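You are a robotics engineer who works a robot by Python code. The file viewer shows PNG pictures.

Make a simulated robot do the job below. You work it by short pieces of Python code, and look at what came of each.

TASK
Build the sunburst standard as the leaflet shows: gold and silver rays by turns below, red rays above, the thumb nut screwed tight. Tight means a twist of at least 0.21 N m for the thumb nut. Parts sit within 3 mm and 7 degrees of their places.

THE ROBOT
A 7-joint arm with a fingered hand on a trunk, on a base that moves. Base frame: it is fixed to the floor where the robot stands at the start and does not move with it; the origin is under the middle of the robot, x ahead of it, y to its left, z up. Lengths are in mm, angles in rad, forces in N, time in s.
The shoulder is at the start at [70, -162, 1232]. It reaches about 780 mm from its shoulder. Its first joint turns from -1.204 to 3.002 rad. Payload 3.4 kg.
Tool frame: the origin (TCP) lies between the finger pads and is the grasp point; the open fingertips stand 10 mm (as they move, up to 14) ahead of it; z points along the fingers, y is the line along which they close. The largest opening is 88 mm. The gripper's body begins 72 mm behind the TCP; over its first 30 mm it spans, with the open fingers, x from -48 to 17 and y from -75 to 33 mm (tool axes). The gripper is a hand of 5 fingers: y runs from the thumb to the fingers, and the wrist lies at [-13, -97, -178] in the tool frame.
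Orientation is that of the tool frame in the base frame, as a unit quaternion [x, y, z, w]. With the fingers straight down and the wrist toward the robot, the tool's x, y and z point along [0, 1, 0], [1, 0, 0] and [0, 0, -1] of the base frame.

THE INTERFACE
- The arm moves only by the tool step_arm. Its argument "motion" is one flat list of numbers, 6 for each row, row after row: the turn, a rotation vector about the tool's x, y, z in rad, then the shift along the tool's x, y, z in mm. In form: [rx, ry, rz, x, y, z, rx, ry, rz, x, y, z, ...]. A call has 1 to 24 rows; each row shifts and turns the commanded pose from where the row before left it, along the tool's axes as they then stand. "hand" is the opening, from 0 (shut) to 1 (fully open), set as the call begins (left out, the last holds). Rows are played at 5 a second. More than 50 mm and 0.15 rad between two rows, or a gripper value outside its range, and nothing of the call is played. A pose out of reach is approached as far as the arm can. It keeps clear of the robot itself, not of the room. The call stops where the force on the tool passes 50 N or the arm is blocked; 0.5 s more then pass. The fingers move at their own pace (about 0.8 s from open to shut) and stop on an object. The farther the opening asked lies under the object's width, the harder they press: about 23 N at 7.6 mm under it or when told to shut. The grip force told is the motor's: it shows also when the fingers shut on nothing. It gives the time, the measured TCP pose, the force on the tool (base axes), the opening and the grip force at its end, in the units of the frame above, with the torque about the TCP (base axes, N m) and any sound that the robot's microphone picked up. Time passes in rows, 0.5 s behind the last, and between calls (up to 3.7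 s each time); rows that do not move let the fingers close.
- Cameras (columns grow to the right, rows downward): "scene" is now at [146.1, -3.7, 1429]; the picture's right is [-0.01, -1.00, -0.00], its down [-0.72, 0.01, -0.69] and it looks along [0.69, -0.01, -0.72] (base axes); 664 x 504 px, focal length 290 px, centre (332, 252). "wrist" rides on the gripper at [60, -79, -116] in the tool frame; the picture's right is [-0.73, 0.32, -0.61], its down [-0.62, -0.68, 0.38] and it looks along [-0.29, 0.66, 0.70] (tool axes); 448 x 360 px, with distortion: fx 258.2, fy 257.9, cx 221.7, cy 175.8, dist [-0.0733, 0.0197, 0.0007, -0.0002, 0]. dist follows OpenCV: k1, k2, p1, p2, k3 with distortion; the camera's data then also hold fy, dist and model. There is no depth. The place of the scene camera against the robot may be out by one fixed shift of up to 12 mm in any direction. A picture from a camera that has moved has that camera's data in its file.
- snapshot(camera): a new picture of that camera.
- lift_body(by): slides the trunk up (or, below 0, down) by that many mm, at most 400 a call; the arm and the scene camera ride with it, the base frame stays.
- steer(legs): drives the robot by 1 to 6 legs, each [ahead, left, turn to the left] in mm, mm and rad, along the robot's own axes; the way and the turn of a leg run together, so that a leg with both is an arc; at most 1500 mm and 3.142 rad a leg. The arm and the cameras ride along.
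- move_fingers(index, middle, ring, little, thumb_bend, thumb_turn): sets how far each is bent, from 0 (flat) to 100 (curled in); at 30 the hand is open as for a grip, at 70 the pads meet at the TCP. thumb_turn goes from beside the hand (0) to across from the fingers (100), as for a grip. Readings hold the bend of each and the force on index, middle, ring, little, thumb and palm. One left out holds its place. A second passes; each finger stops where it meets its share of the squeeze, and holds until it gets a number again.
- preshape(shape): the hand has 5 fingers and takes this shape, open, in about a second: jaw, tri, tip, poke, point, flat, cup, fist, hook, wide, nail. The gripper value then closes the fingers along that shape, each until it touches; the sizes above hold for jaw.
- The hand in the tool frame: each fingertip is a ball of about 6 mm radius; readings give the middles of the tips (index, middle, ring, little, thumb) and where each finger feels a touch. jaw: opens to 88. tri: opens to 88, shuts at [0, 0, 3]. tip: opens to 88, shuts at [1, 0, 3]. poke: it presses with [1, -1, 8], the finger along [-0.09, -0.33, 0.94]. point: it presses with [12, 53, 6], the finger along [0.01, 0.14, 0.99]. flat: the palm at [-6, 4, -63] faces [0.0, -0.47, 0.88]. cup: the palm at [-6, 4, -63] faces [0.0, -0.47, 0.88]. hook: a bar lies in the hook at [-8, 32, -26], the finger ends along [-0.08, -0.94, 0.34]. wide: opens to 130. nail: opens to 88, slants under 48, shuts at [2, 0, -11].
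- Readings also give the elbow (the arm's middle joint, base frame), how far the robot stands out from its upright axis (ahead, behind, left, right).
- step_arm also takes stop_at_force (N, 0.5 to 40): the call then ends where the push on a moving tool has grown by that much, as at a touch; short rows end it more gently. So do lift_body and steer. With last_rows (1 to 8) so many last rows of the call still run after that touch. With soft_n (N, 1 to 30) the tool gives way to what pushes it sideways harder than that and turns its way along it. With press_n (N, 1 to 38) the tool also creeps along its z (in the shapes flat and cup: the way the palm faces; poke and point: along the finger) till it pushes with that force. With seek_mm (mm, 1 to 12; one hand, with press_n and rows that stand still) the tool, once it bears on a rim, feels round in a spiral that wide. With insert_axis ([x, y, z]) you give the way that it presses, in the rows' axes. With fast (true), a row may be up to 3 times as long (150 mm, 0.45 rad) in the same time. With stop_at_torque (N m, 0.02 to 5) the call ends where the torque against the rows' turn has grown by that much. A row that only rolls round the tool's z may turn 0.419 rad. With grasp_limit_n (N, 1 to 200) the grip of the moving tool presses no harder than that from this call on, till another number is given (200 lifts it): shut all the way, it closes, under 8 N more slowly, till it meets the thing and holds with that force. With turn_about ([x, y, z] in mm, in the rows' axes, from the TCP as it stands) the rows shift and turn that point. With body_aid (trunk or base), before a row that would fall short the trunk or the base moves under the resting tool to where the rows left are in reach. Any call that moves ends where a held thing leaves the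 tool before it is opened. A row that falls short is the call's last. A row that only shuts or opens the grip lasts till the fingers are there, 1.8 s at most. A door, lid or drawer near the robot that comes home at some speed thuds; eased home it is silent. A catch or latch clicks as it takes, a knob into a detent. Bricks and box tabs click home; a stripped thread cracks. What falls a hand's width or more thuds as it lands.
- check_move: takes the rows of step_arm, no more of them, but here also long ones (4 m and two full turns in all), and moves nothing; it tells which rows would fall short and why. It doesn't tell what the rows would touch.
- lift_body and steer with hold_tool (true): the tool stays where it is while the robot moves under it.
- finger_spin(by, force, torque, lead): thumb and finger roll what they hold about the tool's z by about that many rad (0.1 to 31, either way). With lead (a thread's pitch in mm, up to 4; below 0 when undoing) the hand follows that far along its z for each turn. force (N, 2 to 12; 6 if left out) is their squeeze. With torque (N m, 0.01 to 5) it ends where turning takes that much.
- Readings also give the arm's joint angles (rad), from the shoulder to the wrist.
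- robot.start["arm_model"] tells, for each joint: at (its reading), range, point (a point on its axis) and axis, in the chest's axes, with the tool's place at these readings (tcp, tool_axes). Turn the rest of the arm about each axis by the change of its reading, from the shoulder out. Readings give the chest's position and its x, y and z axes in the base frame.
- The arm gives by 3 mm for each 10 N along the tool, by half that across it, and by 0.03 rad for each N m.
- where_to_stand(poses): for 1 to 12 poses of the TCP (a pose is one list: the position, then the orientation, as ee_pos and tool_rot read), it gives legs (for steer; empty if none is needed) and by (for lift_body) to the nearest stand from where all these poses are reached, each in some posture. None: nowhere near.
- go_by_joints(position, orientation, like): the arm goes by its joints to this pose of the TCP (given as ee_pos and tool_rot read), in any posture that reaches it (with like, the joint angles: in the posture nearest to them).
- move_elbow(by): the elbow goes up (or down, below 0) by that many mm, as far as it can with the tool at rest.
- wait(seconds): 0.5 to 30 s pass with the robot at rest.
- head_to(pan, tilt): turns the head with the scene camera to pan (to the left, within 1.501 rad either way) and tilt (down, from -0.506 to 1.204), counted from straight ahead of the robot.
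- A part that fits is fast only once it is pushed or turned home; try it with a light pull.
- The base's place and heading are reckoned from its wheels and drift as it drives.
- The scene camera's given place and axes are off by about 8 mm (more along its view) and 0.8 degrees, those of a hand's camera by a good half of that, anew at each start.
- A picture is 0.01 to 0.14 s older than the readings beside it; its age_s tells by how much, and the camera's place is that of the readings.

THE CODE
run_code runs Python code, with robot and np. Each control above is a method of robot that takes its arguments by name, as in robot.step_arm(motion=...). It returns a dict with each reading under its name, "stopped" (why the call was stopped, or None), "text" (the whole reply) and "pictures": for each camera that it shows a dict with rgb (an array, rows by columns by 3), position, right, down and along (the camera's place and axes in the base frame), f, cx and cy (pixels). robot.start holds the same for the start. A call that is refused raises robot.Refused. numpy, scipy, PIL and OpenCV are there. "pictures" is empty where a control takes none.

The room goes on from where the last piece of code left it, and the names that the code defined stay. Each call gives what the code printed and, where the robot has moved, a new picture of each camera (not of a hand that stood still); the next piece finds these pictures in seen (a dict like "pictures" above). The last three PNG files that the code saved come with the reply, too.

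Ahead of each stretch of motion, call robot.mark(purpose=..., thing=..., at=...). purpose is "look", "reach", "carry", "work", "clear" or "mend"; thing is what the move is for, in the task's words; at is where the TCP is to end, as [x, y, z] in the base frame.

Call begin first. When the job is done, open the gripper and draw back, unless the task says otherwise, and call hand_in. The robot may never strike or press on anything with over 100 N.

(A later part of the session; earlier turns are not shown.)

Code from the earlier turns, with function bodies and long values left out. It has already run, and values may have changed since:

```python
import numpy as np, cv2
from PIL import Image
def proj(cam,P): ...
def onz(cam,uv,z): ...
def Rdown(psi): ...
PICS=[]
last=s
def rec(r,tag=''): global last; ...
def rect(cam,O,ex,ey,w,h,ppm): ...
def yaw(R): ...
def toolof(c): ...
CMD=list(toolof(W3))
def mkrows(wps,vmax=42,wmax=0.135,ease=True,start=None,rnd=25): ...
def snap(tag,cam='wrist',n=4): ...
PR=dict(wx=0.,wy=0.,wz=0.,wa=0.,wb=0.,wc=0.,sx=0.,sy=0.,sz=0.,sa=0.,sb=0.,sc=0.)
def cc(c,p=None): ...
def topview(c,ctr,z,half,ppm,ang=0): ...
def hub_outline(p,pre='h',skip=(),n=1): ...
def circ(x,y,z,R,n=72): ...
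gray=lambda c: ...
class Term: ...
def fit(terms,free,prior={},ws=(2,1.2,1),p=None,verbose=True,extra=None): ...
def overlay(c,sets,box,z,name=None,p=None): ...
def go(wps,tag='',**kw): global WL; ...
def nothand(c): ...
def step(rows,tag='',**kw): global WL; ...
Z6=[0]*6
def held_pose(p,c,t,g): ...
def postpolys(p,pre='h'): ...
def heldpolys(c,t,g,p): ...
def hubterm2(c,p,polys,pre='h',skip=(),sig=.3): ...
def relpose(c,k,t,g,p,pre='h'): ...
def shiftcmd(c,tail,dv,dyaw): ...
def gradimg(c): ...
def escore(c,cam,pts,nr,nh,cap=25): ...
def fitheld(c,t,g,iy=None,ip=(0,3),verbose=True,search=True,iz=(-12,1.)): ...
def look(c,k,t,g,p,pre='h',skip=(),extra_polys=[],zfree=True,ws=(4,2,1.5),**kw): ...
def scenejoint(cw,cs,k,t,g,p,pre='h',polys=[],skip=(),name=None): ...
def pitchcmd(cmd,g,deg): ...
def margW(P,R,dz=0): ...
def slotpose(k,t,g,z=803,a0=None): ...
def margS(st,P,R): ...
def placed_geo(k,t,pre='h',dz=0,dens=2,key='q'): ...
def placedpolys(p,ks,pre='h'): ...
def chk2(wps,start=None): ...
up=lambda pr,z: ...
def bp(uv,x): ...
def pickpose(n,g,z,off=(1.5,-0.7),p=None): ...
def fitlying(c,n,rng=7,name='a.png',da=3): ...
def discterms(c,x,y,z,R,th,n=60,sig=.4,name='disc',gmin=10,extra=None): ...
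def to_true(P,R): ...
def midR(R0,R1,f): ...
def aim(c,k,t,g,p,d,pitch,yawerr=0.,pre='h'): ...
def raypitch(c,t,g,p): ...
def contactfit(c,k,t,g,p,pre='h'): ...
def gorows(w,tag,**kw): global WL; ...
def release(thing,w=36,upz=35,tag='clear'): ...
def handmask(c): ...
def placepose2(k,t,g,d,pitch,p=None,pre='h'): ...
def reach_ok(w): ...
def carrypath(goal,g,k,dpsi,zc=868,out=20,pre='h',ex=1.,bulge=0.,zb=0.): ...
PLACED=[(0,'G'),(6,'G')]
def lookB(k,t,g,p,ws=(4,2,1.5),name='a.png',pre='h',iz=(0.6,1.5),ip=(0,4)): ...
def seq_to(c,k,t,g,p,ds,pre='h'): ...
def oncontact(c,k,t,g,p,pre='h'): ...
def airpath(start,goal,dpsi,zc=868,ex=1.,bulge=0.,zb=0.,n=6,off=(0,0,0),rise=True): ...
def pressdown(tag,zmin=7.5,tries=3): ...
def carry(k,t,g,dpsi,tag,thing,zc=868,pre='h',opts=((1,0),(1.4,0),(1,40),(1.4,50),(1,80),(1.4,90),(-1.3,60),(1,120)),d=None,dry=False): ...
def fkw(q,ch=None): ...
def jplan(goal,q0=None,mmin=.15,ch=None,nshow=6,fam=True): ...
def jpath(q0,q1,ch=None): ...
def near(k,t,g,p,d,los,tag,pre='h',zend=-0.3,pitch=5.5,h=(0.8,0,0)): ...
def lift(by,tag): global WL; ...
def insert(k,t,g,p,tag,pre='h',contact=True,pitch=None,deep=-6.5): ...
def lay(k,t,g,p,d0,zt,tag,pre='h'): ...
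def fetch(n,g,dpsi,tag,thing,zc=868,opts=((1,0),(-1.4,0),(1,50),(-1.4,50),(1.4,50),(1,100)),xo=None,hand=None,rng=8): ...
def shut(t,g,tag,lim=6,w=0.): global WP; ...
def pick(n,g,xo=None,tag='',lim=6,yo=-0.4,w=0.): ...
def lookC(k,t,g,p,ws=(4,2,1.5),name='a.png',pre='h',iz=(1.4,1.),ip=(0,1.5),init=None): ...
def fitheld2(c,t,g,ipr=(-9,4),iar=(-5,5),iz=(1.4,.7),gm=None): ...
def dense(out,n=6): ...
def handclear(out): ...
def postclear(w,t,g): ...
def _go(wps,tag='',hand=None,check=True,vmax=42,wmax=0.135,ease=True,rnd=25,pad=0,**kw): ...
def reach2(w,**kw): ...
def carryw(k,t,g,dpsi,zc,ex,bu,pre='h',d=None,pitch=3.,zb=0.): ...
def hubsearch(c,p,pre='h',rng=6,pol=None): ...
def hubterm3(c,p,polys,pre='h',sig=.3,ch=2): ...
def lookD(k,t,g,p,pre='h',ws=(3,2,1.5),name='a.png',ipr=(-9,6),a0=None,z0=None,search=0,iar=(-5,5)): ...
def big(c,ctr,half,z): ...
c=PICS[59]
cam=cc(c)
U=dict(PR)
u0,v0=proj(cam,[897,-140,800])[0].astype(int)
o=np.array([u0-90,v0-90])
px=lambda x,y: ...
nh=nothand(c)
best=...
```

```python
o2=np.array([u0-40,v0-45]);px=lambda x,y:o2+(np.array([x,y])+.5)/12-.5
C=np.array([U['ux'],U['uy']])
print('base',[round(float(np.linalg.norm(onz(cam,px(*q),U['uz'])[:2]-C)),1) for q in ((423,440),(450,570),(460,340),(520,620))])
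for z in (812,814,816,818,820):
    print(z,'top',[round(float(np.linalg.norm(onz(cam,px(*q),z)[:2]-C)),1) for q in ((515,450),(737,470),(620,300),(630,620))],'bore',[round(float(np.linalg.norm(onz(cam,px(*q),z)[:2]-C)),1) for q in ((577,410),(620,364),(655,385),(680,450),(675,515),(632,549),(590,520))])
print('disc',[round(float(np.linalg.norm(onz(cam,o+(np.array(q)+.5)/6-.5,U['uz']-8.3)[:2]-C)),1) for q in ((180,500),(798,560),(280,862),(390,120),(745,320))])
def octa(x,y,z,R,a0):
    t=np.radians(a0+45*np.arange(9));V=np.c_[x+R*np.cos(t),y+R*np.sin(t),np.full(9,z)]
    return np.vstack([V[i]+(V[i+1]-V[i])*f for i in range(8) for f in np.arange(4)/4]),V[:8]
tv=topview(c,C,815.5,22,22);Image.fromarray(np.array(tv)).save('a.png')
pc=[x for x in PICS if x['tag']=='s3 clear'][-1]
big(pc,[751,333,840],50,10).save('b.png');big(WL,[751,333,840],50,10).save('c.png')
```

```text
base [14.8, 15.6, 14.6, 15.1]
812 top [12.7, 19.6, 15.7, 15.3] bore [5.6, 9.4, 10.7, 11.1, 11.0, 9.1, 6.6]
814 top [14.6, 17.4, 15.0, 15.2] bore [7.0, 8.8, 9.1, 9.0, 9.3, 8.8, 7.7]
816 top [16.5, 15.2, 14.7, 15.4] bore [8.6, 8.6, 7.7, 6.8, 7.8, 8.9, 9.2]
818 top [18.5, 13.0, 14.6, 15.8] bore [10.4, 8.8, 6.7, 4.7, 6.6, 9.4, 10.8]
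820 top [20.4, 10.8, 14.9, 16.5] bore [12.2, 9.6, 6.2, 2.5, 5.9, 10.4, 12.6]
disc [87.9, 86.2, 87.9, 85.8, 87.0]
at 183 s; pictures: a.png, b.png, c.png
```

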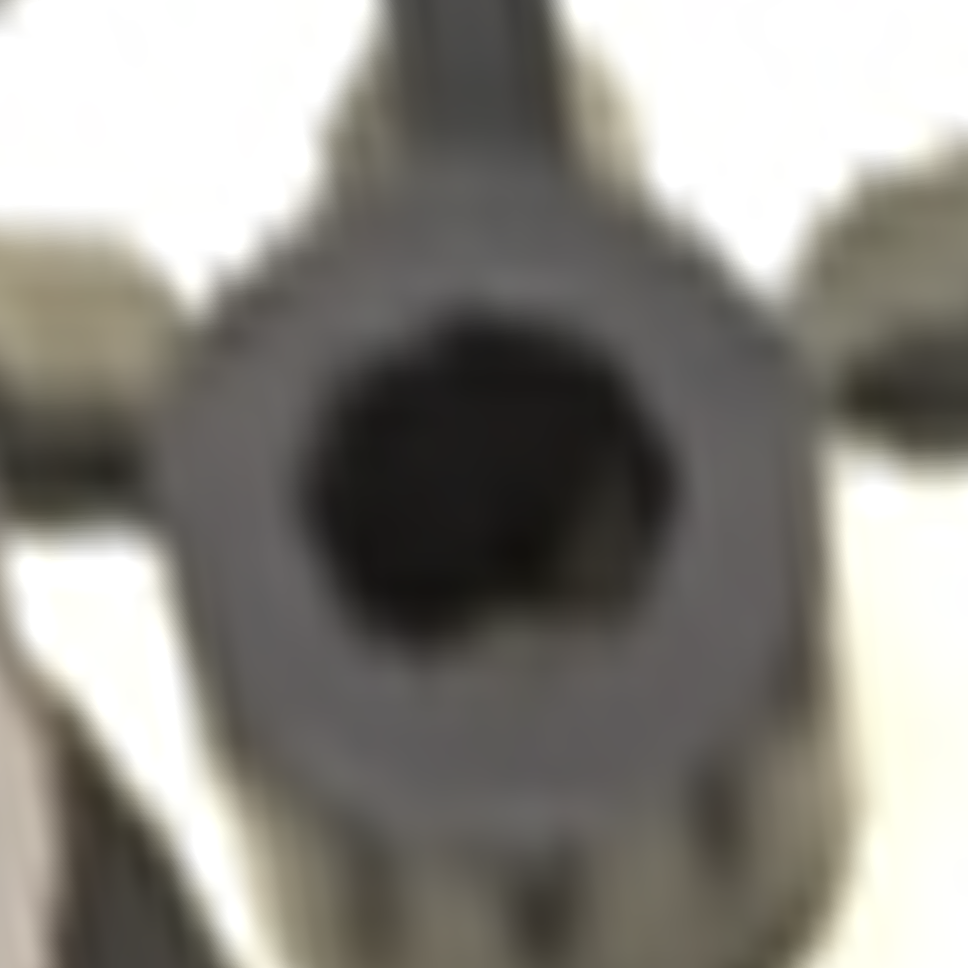

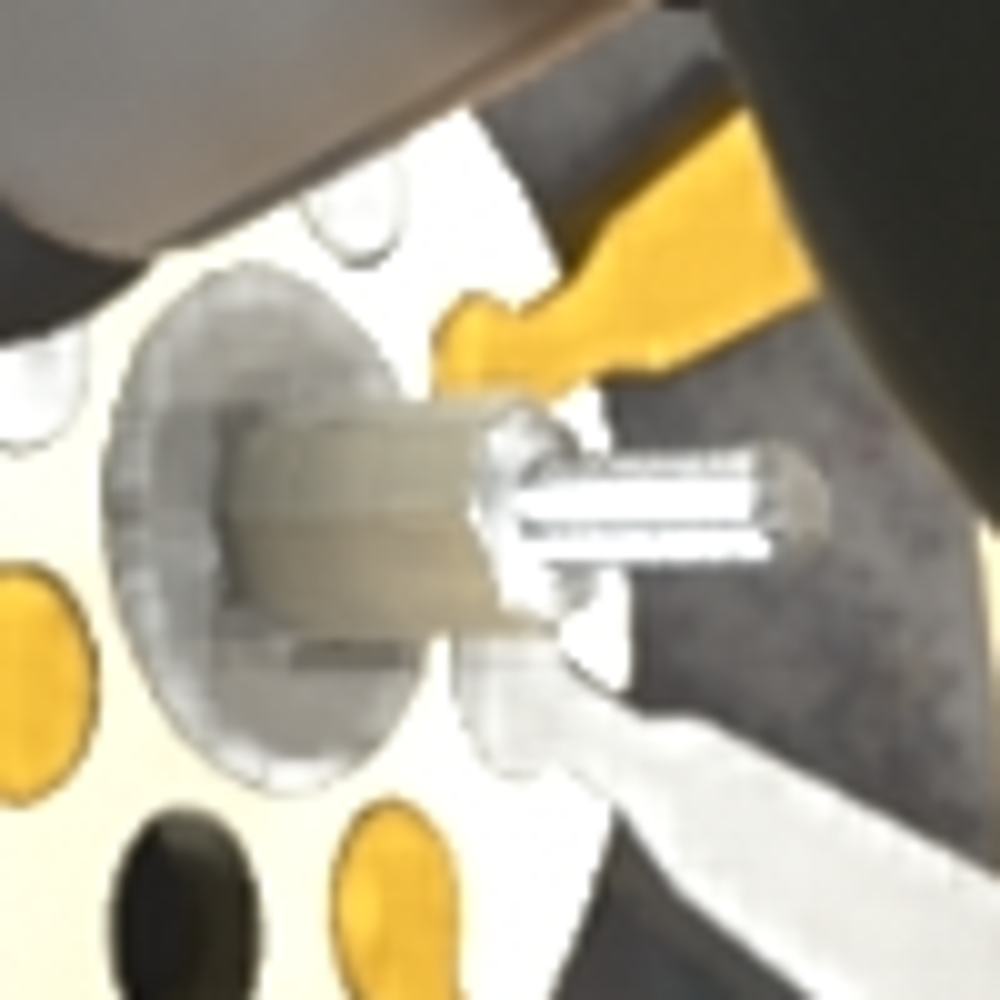

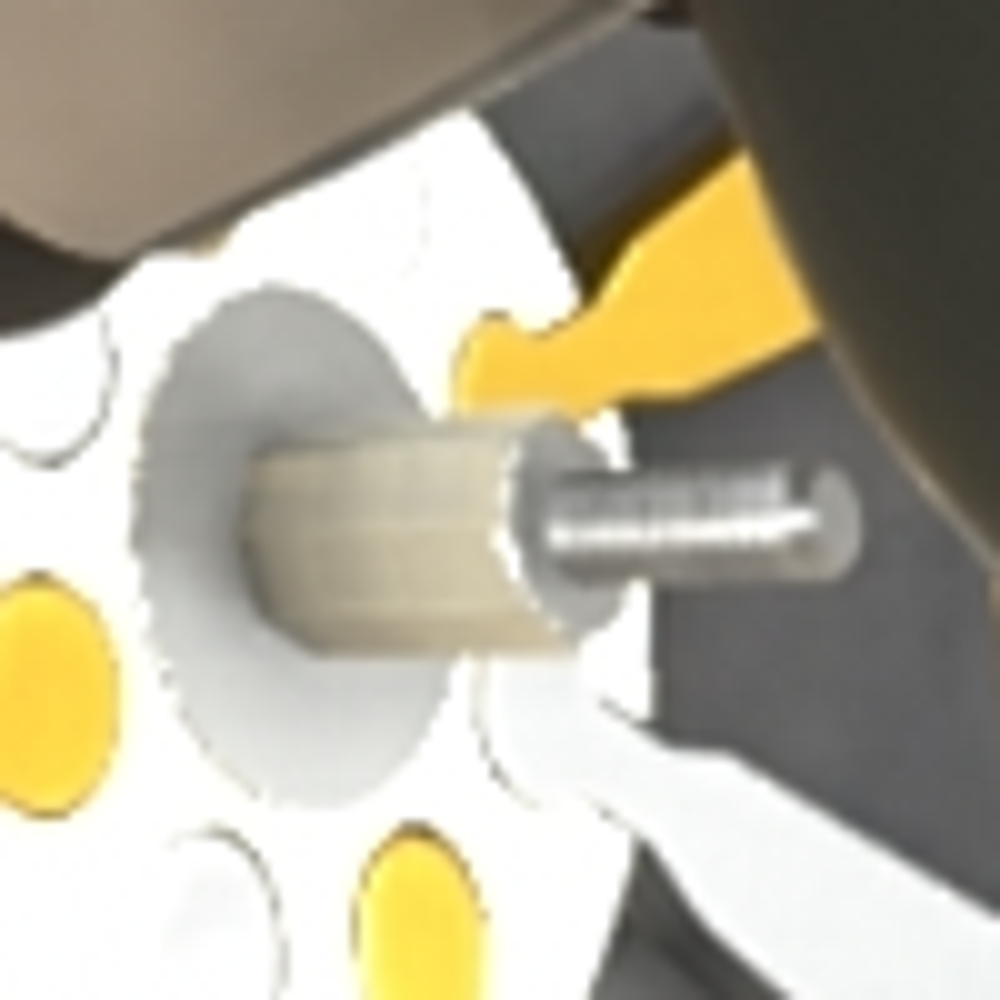

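```python
cand=[]
for i,c in enumerate(PICS):
    if c['cam']!='wrist':continue
    cam=cc(c);hm=handmask(c);ok=True
    for Pd in ([751,333,817],[751,333,846]):
        v=np.array(Pd)-cam['position']
        if v@cam['along']<=0:ok=False;break
        uv=proj(cam,Pd)[0]
        if not(12<uv[0]<436 and 12<uv[1]<348 and not hm[int(uv[1]),int(uv[0])]):ok=False
    if ok and np.linalg.norm(v)<420:cand.append((i,c['tag'],round(np.linalg.norm(v)),round(np.degrees(np.arctan2(-v[1],-v[0]))),round(np.degrees(np.arcsin(-v[2]/np.linalg.norm(v))))))
print(cand)
```

```text
[(11, 'g1 down', 419, -116, 8), (12, 'g1 press', 419, -116, 8), (16, 'g1 over', 141, -73, 45), (17, 'g1 near', 132, -73, 43), (19, 'g1 near b', 132, -73, 43), (20, 'g1 near2', 137, -71, 41), (22, 'g1 in1', 132, -71, 39), (23, 'g1 in2', 127, -72, 41), (24, 'g1 lay', 131, -71, 38), (27, 'g1 clear', 157, -71, 48), (33, 'g2 over', 136, -164, 47), (34, 'g2 near', 123, -173, 45), (35, 'g2 in', 118, -172, 42), (38, 'g2 clear', 152, -166, 50), (48, 'g3 clear', 221, -175, 35), (58, 'g4 clear', 225, 97, 37), (64, 's1 over', 144, -42, 49), (65, 's1 near', 135, -37, 49), (66, 's1 in', 130, -36, 48), (67, 's1b in', 126, -40, 45), (68, 's1 lay', 124, -39, 45), (69, 's1 clear', 161, -33, 53), (74, 's2 over', 136, -131, 52), (75, 's2 near', 129, -132, 52), (76, 's2 in', 128, -128, 47), (77, 's2 lay', 125, -128, 46), (78, 's2 clear', 161, -124, 56), (87, 's3 clear', 219, 142, 37), (92, 's4 over', 219, -127, 33), (93, 's4 near', 205, -128, 31), (98, 's4 clear', 217, -126, 37)]
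at 183 s; pictures: none, as the robot has not moved
```

```python
from PIL import ImageDraw
def sideview(c,ctr,w=40,h=75,ppm=9):
    cam=cc(c);v=np.array(ctr,float)-cam['position'];v/=np.linalg.norm(v);ex=np.cross(v,[0,0,1.]);ex/=np.linalg.norm(ex);ey=np.cross(v,ex)
    return np.array(rect(cam,np.array(ctr,float)-w/2*ex-h/2*ey,ex,ey,w,h,ppm))
def sheet(ims,labs,n,name):
    h,w=ims[0].shape[:2];S=Image.new('RGB',(w*n,h*((len(ims)+n-1)//n)))
    for i,(im,l) in enumerate(zip(ims,labs)):
        I=Image.fromarray(im);ImageDraw.Draw(I).text((3,3),l,fill=(255,0,0));S.paste(I,((i%n)*w,(i//n)*h))
    S.save(name)
sel=[16,22,27,33,35,38,64,67,69,74,77,78];D={x[0]:x for x in cand}
sheet([sideview(PICS[i],[751,333,840],44,64,8) for i in sel[:6]],['%d az%d'%(i,D[i][3]) for i in sel[:6]],3,'a.png')
sheet([sideview(PICS[i],[751,333,840],44,64,8) for i in sel[6:]],['%d az%d'%(i,D[i][3]) for i in sel[6:]],3,'b.png')
sel=[48,58,87,92,93,98]
sheet([sideview(PICS[i],[751,333,840],44,64,8) for i in sel],['%d az%d'%(i,D[i][3]) for i in sel],3,'c.png')
```

```text
at 183 s; pictures: a.png, b.png, c.png
```

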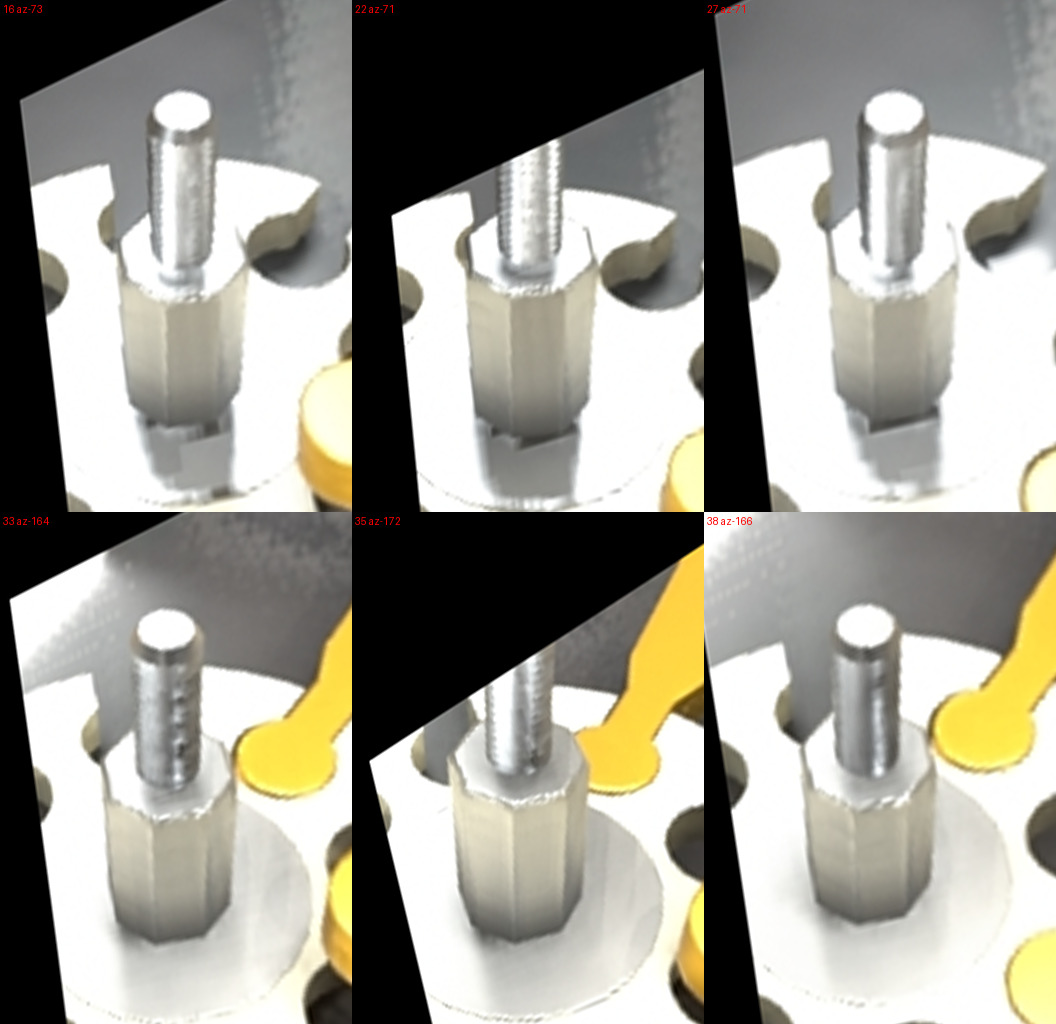

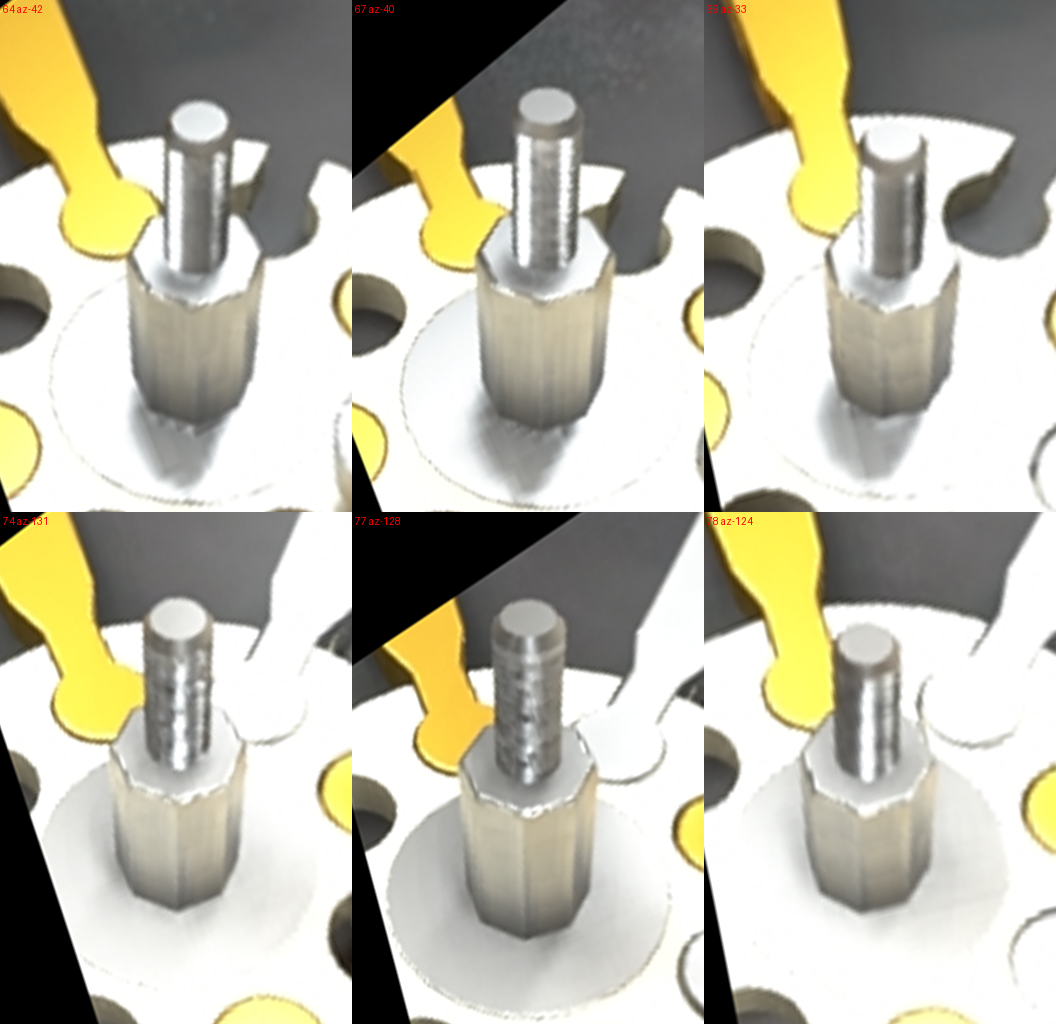

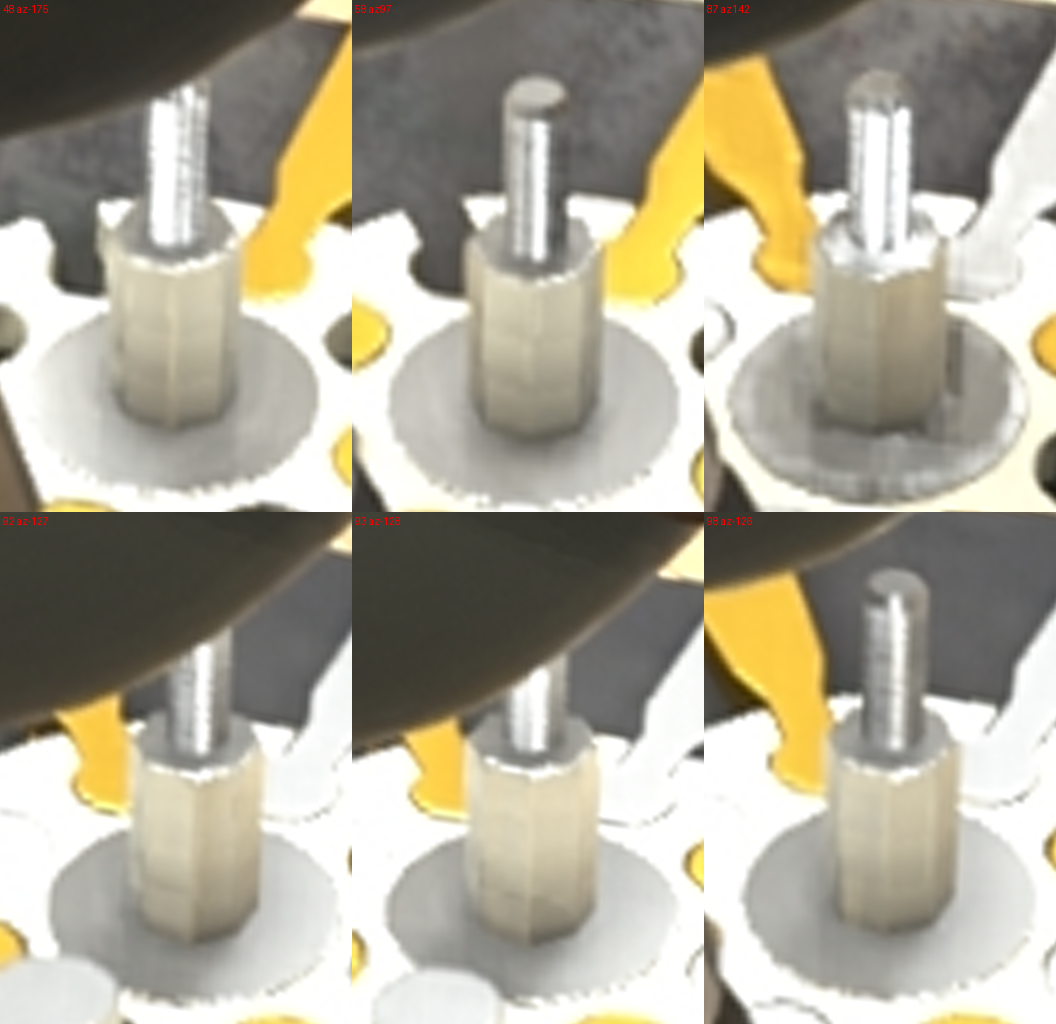

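```python
def hubfit(c,pre='h',pol=[],p0=None):
    p=dict(PR);p.update(hx=751.5,hy=333,hz=816.5,ha=-18.8) if p0 is None else p.update(p0)
    pol=postpolys(p)+pol;hubsearch(c,p,pre,5,pol)
    fit([hubterm3(c,p,pol,pre)],[pre+x for x in 'xyaz'],{pre+'a':(p[pre+'a'],1.5),pre+'z':(p[pre+'z'],1.5)},p=p,ws=(2,1.5,1.2),verbose=False);return p
ims=[];labs=[];HF={}
for i in (16,27,33,35,38,64,69,74,77,78,48,58):
    c=PICS[i];p_=hubfit(c);HF[i]=p_;print(i,[round(p_['h'+x],1) for x in 'xyza'])
    im=np.array(topview(c,(p_['hx'],p_['hy']),p_['hz']+27,14,12));ims.append(im);labs.append('%d az%d'%(i,D[i][3]))
sheet(ims,labs,4,'a.png')
```

```text
hub search [20.7  0.6 -0.8]
16 [np.float64(752.1), np.float64(332.0), np.float64(815.9), np.float64(-18.8)]
hub search [22.1  1.3 -0.8]
27 [np.float64(753.2), np.float64(331.2), np.float64(818.2), np.float64(-18.8)]
hub search [21.  -2.9 -0.1]
33 [np.float64(747.4), np.float64(333.0), np.float64(817.3), np.float64(-18.8)]
hub search [21.6 -2.2  1.3]
35 [np.float64(748.3), np.float64(333.8), np.float64(817.8), np.float64(-18.8)]
hub search [23.5 -1.5  1.3]
38 [np.float64(749.0), np.float64(334.1), np.float64(818.2), np.float64(-18.8)]
hub search [20.   2.7 -0.1]
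64 [np.float64(754.5), np.float64(333.1), np.float64(817.1), np.float64(-18.7)]
hub search [20.2  2.  -0.1]
69 [np.float64(753.6), np.float64(333.0), np.float64(816.6), np.float64(-18.7)]
hub search [20.5 -0.1  0.6]
74 [np.float64(751.2), np.float64(333.0), np.float64(818.1), np.float64(-18.7)]
hub search [21.4 -2.2 -2.2]
77 [np.float64(749.5), np.float64(331.1), np.float64(817.3), np.float64(-18.7)]
hub search [20.5 -2.2  1.3]
78 [np.float64(749.2), np.float64(333.2), np.float64(817.7), np.float64(-18.8)]
hub search [23.7  0.6  0.6]
48 [np.float64(752.5), np.float64(333.4), np.float64(816.0), np.float64(-18.9)]
hub search [23.7 -2.2  1.3]
58 [np.float64(749.9), np.float64(334.6), np.float64(816.6), np.float64(-18.9)]
at 183 s; pictures: a.png
```

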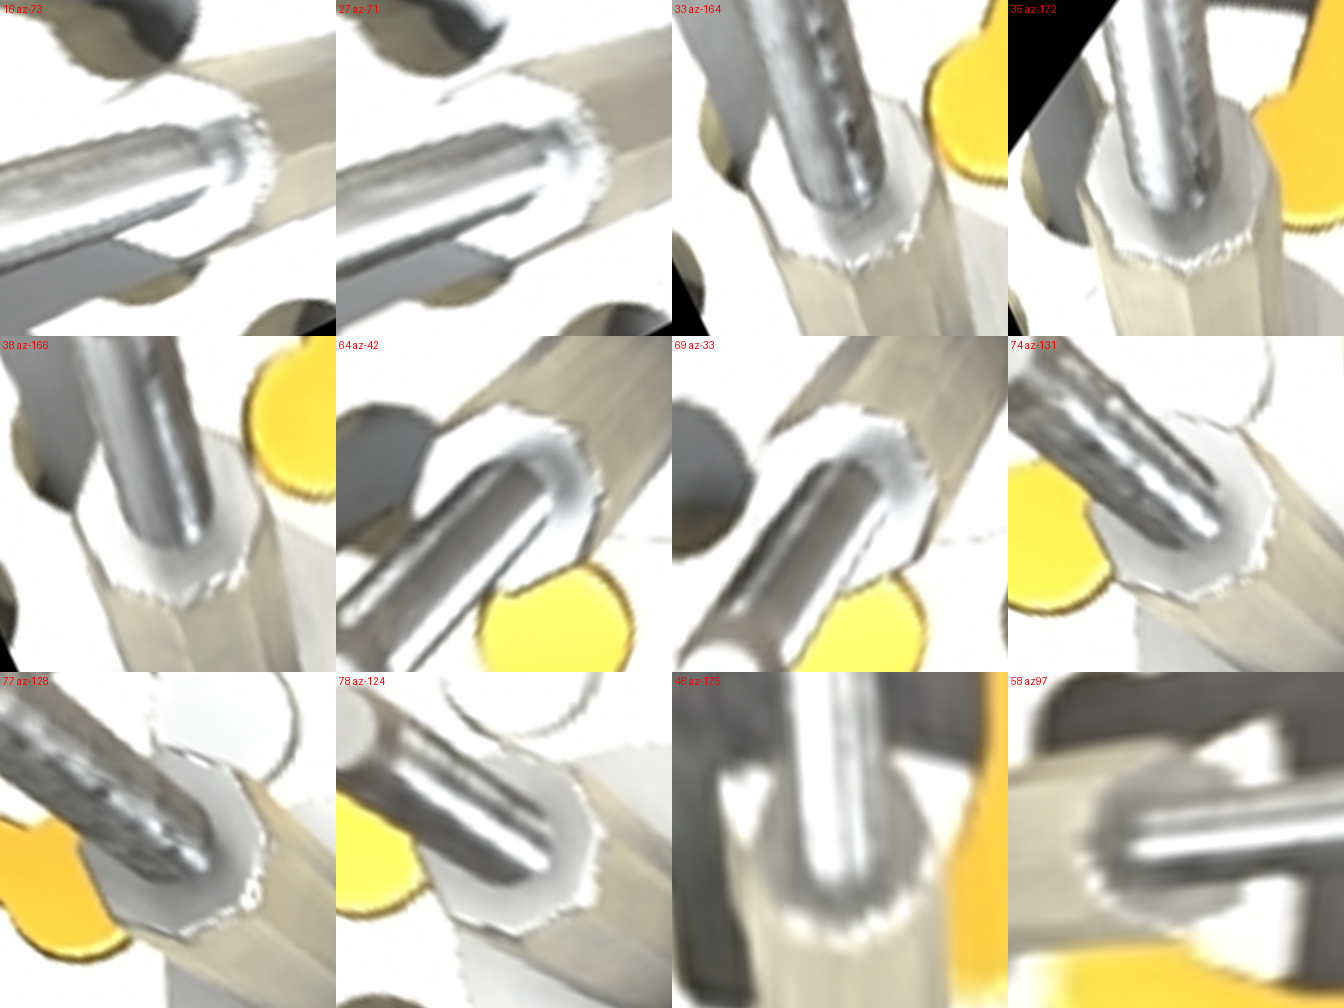

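```python
print(last['joint angles'],last['chest position'])
for nm,P in (('disc',[900,-131,809]),('post',[751,333,838]),('post hi',[751,333,905]),('cover',[850,-300,800]),('nut',[787,-373,797]),('washer',[776,-10,797])):
    print(nm,[(ps,round(float(margW(np.array(P,float),Rdown(np.radians(ps)+hb_ if False else np.radians(ps)),0)),2)) for ps in range(-150,151,30)])
```

```text
[0.799, 1.127, -1.302, 2.005, 1.522, -0.775, -0.731] [271.4, 192.2, 1216.0]
disc [(-150, 0.0), (-120, 0.0), (-90, 0.34), (-60, 0.55), (-30, 0.88), (0, 1.04), (30, 0.4), (60, 0.0), (90, 0.0), (120, 0.0), (150, 0.0)]
post [(-150, 0.0), (-120, 0.0), (-90, 0.04), (-60, 0.06), (-30, 0.09), (0, 0.16), (30, 0.37), (60, 0.61), (90, 0.79), (120, 0.67), (150, 0.38)]
post hi [(-150, 0.0), (-120, 0.0), (-90, 0.0), (-60, 0.07), (-30, 0.09), (0, 0.14), (30, 0.32), (60, 0.47), (90, 0.66), (120, 0.6), (150, 0.34)]
cover [(-150, 0.0), (-120, 0.0), (-90, 0.04), (-60, 0.4), (-30, 0.31), (0, 0.0), (30, 0.0), (60, 0.0), (90, 0.0), (120, 0.0), (150, 0.0)]
nut [(-150, 0.0), (-120, 0.0), (-90, -0.01), (-60, 0.22), (-30, -0.01), (0, 0.0), (30, 0.0), (60, 0.0), (90, 0.0), (120, 0.0), (150, 0.0)]
washer [(-150, 0.09), (-120, 0.09), (-90, 0.11), (-60, 0.13), (-30, 0.34), (0, 0.59), (30, 0.62), (60, 0.86), (90, 0.68), (120, 0.35), (150, 0.15)]
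at 183 s; pictures: none, as the robot has not moved
```

```python
CMD[:]=toolof(WL)
Rg=Rdown(np.radians(2.));a=(np.array([900.6,-130.8,848.])-Rg@np.array([-1.,0,0]),Rg)
for ex,bu in ((1,0),(1,40),(-1.4,40),(1.4,40),(-1.4,0)):
    w=airpath(CMD,a,-.64*np.pi,zc=868,ex=ex,bulge=bu);rows,out=mkrows(w);n,tx=reach2(w+[up(a,-40)]);print(ex,bu,n,handclear(out),tx[:120])
    if tx.startswith('every'):break
robot.mark(purpose='reach',thing='upper disc',at=[900.6,-130.8,809.])
r=rec(robot.preshape(shape='tri'),'tri');print(r['fingertips'])
r=go(w,'disc hover',vmax=48,wmax=.149,hand=54/88)
print(last['fingertips'])
if r and not r['stopped']:
    sl=lambda U:[np.vstack([circ(U['ux'],U['uy'],U['uz'],16.5,16)[0],circ(U['ux'],U['uy'],U['uz']+15,16.5,16)[0]])]
    overlay(WL,[(hub_outline(U,'u',n=2)[0],(255,0,0))],(60,120,340,360),4,'a.png')
```

```text
1 0 16 63 every row is in reach
[[7.0, 49.1, 3.0], [-8.6, 43.4, 4.5], [-21.0, -6.3, -47.1], [-31.4, -7.5, -52.1], [0.1, -49.9, 0.8]]
t 187.3 stop None pos [898.9, -130.4, 850.3] psi_b 17.1 F [-0.2, -0.4, -0.9] M [0.01, -0.01, 0.02] w 54.4 ff 0.1 fingers [0.0, 0.0, 0.0, 0.0, 0.1, 0.0] 
  q [0.08, 1.653, -1.025, 1.299, 1.494, -0.08, 0.59] chest z 1214.7 
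  true [ 898.4  -128.85  849.73] err [-2.16  0.95  1.73] rot mrad [-1.03 -1.18  0.95] tips [7.4, 33.8, 3.8] [0.1, -32.8, 3.0]
[[7.4, 33.8, 3.8], [-6.9, 33.1, 3.2], [-21.4, -6.5, -46.0], [-31.2, -7.8, -50.6], [0.1, -32.8, 3.0]]
at 187 s; pictures: scene, wrist, a.png
```

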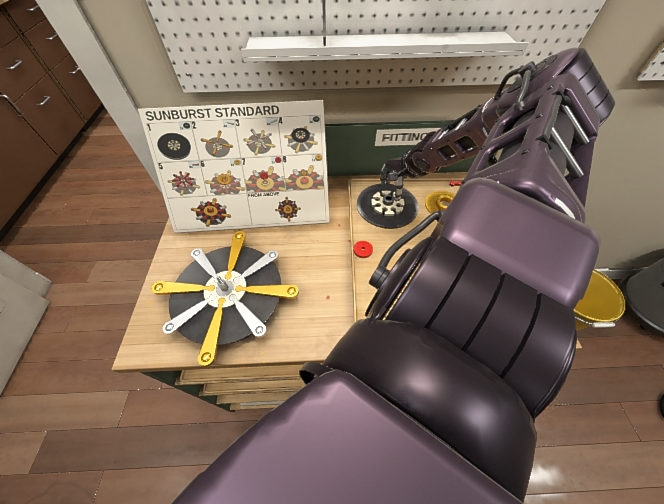

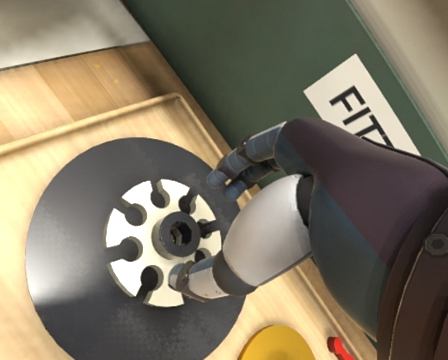

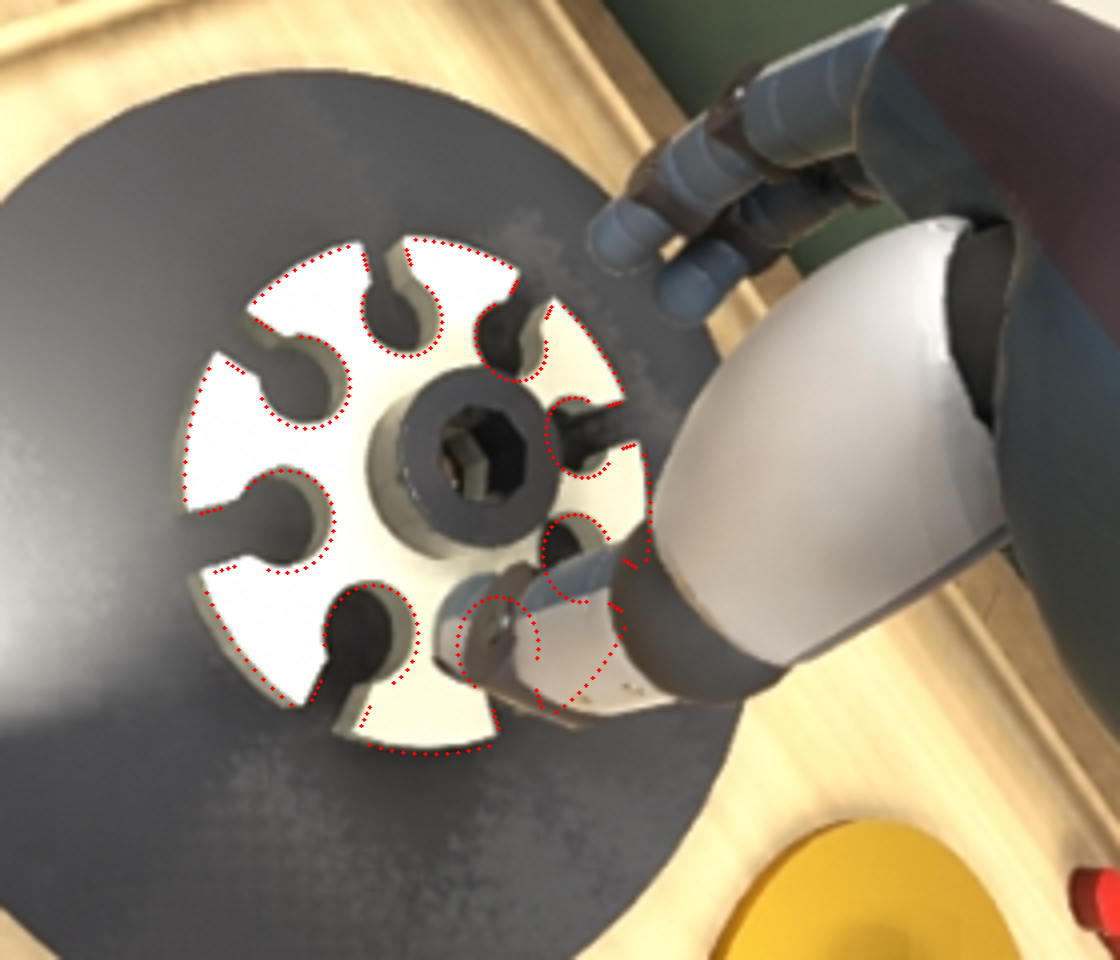

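```python
WD=WL;c=WL
fit([hubterm3(c,U,sl(U),'u')],['ux','uy','ua','uz'],p=U,ws=(2,1.5,1.2))
U.update(sh=14.5,sr=15.,br=8.8,ba=0.,DR=87.)
def octgeo(x,y,z,R,a0,n=4):
    t=np.radians(a0+45*np.arange(9));V=np.c_[x+R*np.cos(t),y+R*np.sin(t),np.full(9,z)];f=(np.arange(n)+1)/(n+1)
    P=np.vstack([V[i]+(V[i+1]-V[i])*ff for i in range(8) for ff in f]);m=np.repeat(np.radians(a0+22.5+45*np.arange(8)),n)
    return P,np.c_[np.cos(m),np.sin(m),np.zeros(len(m))]
gr=gray(c);nh=nothand(c)
T1=Term(c,lambda p,cam:circ(p['ux'],p['uy'],p['uz']+p['sh'],p['sr'],48),gr,5,lambda i,o,e:nh(e),sig=.3,name='sleeve')
T2=Term(c,lambda p,cam:octgeo(p['ux'],p['uy'],p['uz']+p['sh'],p['br'],p['ua']+p['ba']),gr,5,lambda i,o,e:nh(e),sig=.3,name='bore')
fit([T1,T2],['sh','sr','br','ba'],p=U,ws=(2,1.5,1.2))
u,v=proj(cc(c),[U['ux'],U['uy'],U['uz']+10])[0].astype(int)
overlay(c,[(T1.fn(U,None)[0],(255,0,0)),(T2.fn(U,None)[0],(0,255,0)),(circ(U['ux'],U['uy'],U['uz'],U['sr'],48)[0],(0,0,255))],(u-35,v-35,u+35,v+35),14,'a.png')
```

```text
ux=901.63(0.05) uy=-130.45(0.03) ua=5.14(0.04) uz=799.35(0.11)
   hub disc hover n242 0.18
sh=14.55(0.20) sr=15.80(0.13) br=9.15(0.19) ba=4.51(4.29)
   sleeve disc hover n11 0.20 | bore disc hover n6 0.39
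at 187 s; pictures: a.png
```

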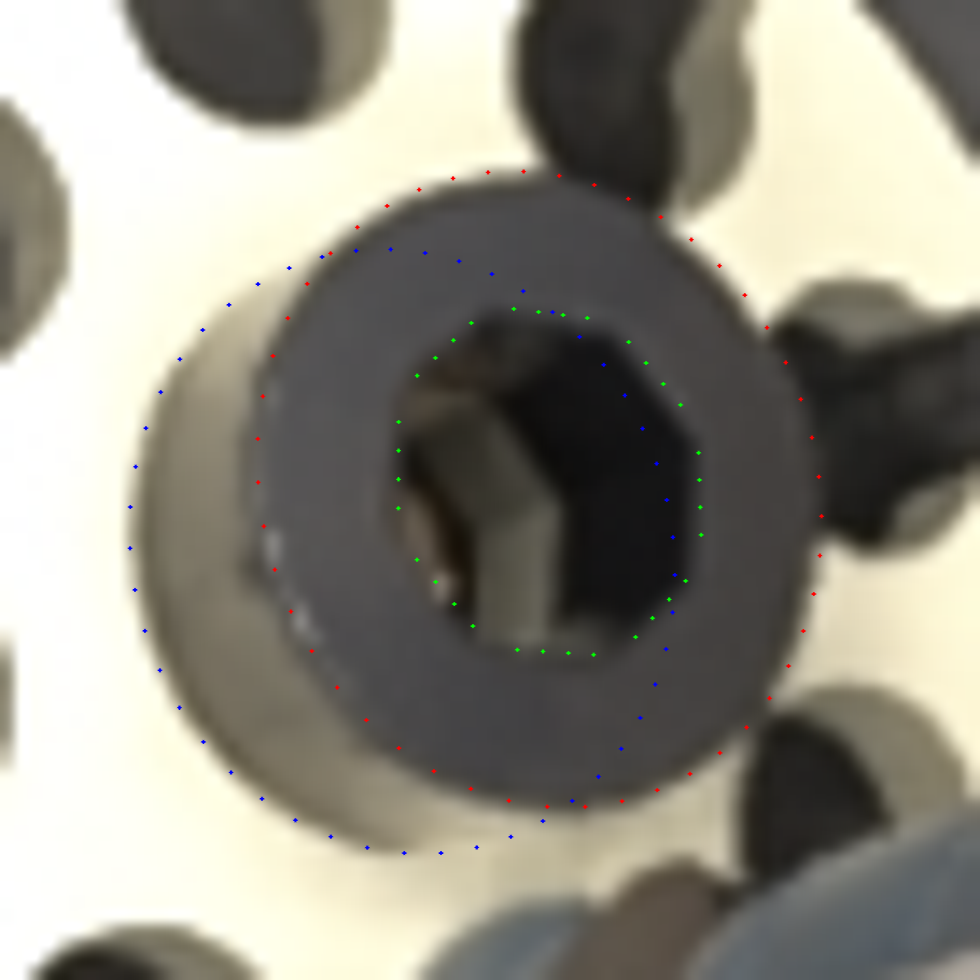

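```python
U.update(sh=14.3,sr=15.5,br=9.1,ba=0)
def tipsw(c):
    P,R=toolof(c);t=np.array(c['fingertips'],float);return np.array([P+R@t[0],P+R@t[4]])
_hm0=handmask
def handmask(c):
    m=_hm0(c);t=np.array(c['fingertips'],float)
    if t[1][2]>-10:
        m=m.astype(np.uint8);P,R=toolof(c);a=proj(cc(c),P+R@t[1])[0];cv2.line(m,(int(a[0]),int(a[1])),(262,172),1,24);m=m>0
    return m
P=np.array([U['ux'],U['uy'],U['uz']+11.8])-Rg@np.array([0.,0.3,0]);c_=to_true(P,Rg)
r=gorows([(CMD[0]+(c_[0]-CMD[0])*np.array([fx,fx,fz]),midR(CMD[1],c_[1],fx)) for fx,fz in ((.55,.3),(1,.65),(1,.9),(1,1))],'disc down',hand=43/88)
def ufit(c,U,search=4):
    hubsearch(c,U,'u',search,sl(U));fit([hubterm3(c,U,sl(U),'u')],['ux','uy','ua','uz'],p=U,ws=(2,1.5,1.2))
    Pt,Rt=toolof(c);print('hub top centre in tool',Rt.T@(np.array([U['ux'],U['uy'],U['uz']])-Pt))
ufit(WL,U);print(r.get('touch'))
overlay(WL,[(hub_outline(U,'u',n=2)[0],(255,0,0))],(90,130,330,340),4,'a.png')
```

```text
t 188.7 stop None pos [901.9, -131.1, 810.3] psi_b 17.1 F [0.4, 0.5, -0.3] M [-0.01, -0.01, -0.03] w 42.5 ff 0.0 fingers [0.1, 0.0, 0.0, 0.0, 0.0, 0.1] 
  q [0.087, 1.52, -1.002, 1.166, 1.618, -0.082, 0.391] chest z 1214.7 
  true [ 901.73 -129.19  811.19] tips [7.3, 27.6, 2.9] [0.4, -28.8, 1.8]
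  err [-1.76  2.22  1.76]
hub search [23.5  0.9  0.2]
ux=901.72(0.05) uy=-130.00(0.03) ua=5.05(0.05) uz=799.90(0.09)
   hub disc down n174 0.18
hub top centre in tool [-0.77 -0.08 11.29]
None
at 189 s; pictures: scene, wrist, a.png
```

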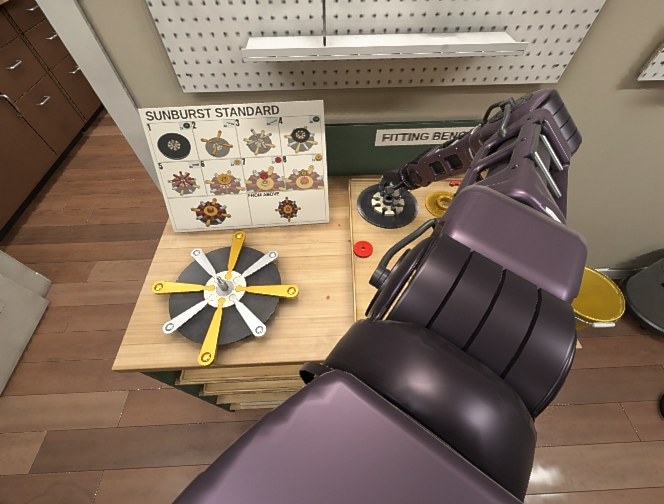

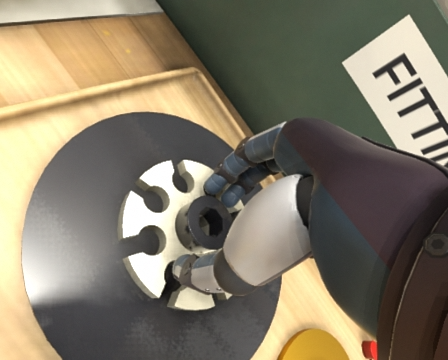

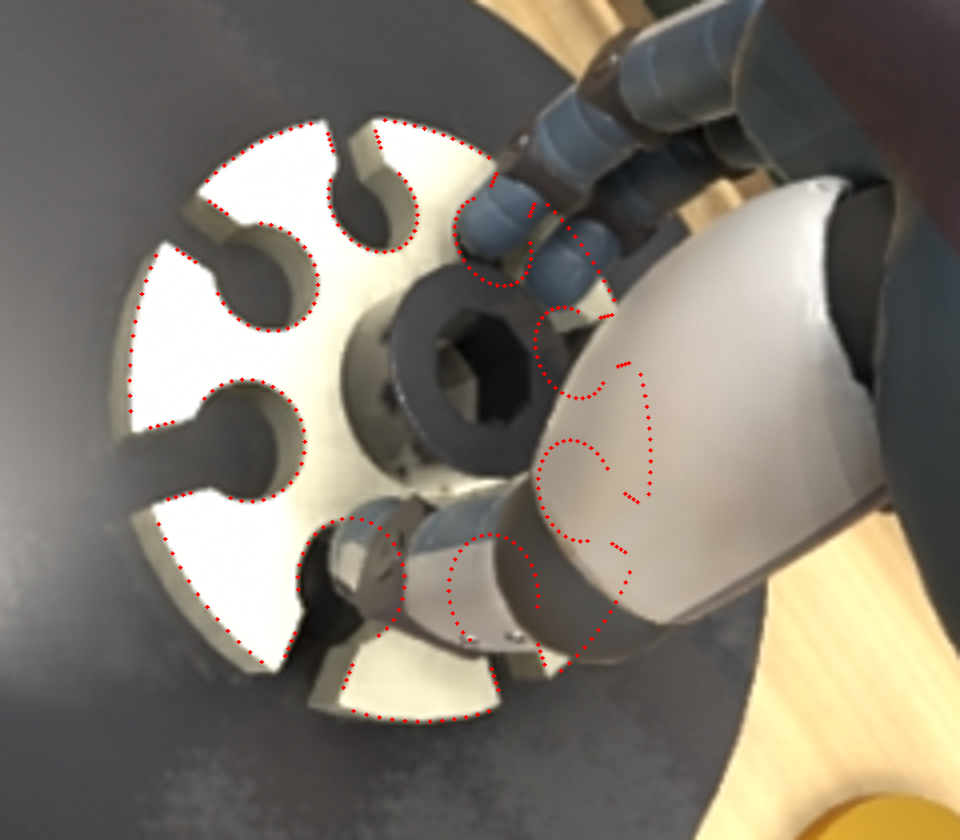

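```python
r=step([Z6]*4,'disc shut',hand=0.,grasp_limit_n=13);print(r.get('touch'),r['fingertips'])
ufit(WL,U,2)
overlay(WL,[(hub_outline(U,'u',n=2)[0],(255,0,0))],(90,130,330,340),4,'a.png')
```

```text
t 190.8 stop None pos [901.8, -132.4, 809.9] psi_b 17.1 F [0.0, -0.7, 0.4] M [0.01, 0.0, -0.03] w 26.1 ff 11.5 fingers [4.6, 4.1, 0.0, 0.1, 8.1, 0.0] 
  q [0.084, 1.518, -1.0, 1.162, 1.642, -0.082, 0.365] chest z 1214.7 
  true [ 901.78 -131.55  810.4 ] tips [6.9, 17.7, 2.1] [1.4, -20.0, 2.5]
[[5.6, 15.0, 3.0], [-5.9, 14.0, 3.6], None, None, [-0.7, -16.2, 2.7]] [[6.9, 17.7, 2.1], [-6.8, 18.5, 3.2], [-21.0, -4.8, -54.0], [-29.9, -6.9, -57.8], [1.4, -20.0, 2.5]]
hub search [23.6  0.1 -2. ]
ux=902.11(0.05) uy=-132.49(0.03) ua=5.39(0.04) uz=799.56(0.09)
   hub disc shut n188 0.16
hub top centre in tool [-0.88  0.26 10.84]
at 191 s; pictures: scene, wrist, a.png
```

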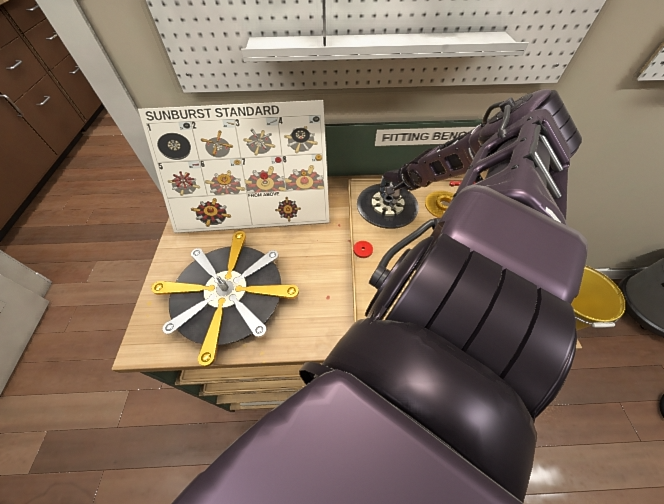

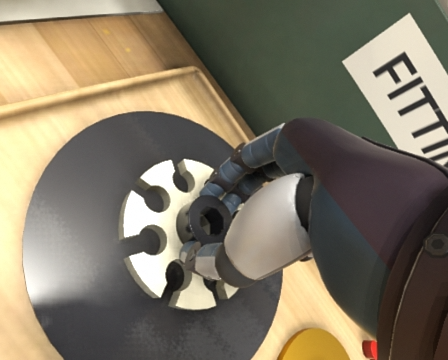

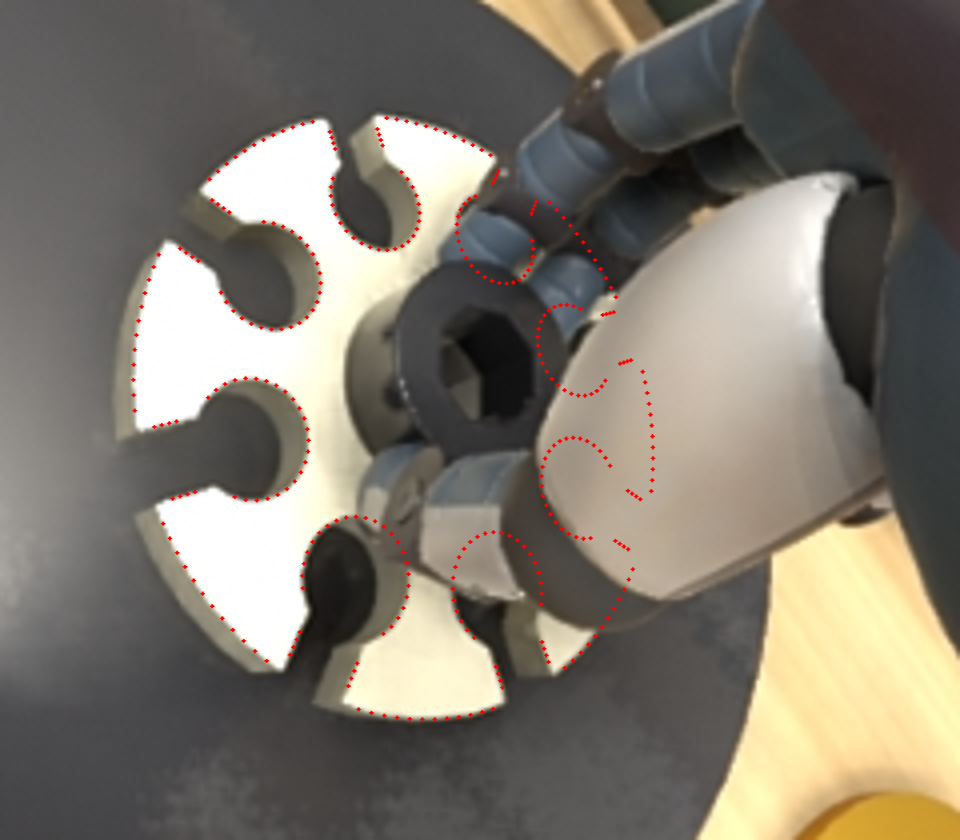

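```python
Pt,Rt=toolof(WL);UH=Rt.T@(np.array([U['ux'],U['uy'],U['uz']])-Pt);da=np.radians(3.7+90-U['ua'])
CMD[:]=Pt,Rt;y0=yaw(Rt);R1=Rdown(y0+da)
G=np.array([751.5,333,906.])-R1@np.array([UH[0],UH[1],0])
w=[(Pt+[0,0,12],Rt),(Pt+[-8,6,40],Rdown(y0)),(np.array([850,-65,888.]),Rdown(y0+da*.2)),(np.array([792,65,908.]),Rdown(y0+da*.5)),(np.array([762,215,914.]),Rdown(y0+da*.82)),(G+[0,-20,6],Rdown(y0+da*.98)),(G,R1)]
print(reach2(w+[(G-[0,0,65],R1)]))
robot.mark(purpose='carry',thing='upper disc',at=[float(x) for x in G-[0,0,65]])
r=go(w,'disc over',vmax=42,wmax=.13,rnd=20)
SC=snap('disc over','scene',6)
big(SC,[751,333,840],90,6).save('a.png')
```

```text
(15, 'every row is in reach')
t 194.3 stop None pos [749.1, 333.5, 907.0] psi_b 105.5 F [-0.2, 0.5, -1.2] M [0.0, 0.04, -0.02] w 25.3 ff 12.9 fingers [5.1, 6.0, 0.0, 0.0, 10.0, 0.1] 
  q [-1.098, 2.506, 0.26, 1.868, 1.269, 0.141, 0.449] chest z 1215.6 
  true [749.9  334.18 905.8 ] err [-0.72  1.44 -0.2 ] rot mrad [8.96 6.36 2.21] tips [6.9, 17.7, 2.1] [0.5, -19.0, 1.5]
at 194 s; pictures: scene, wrist, a.png
```

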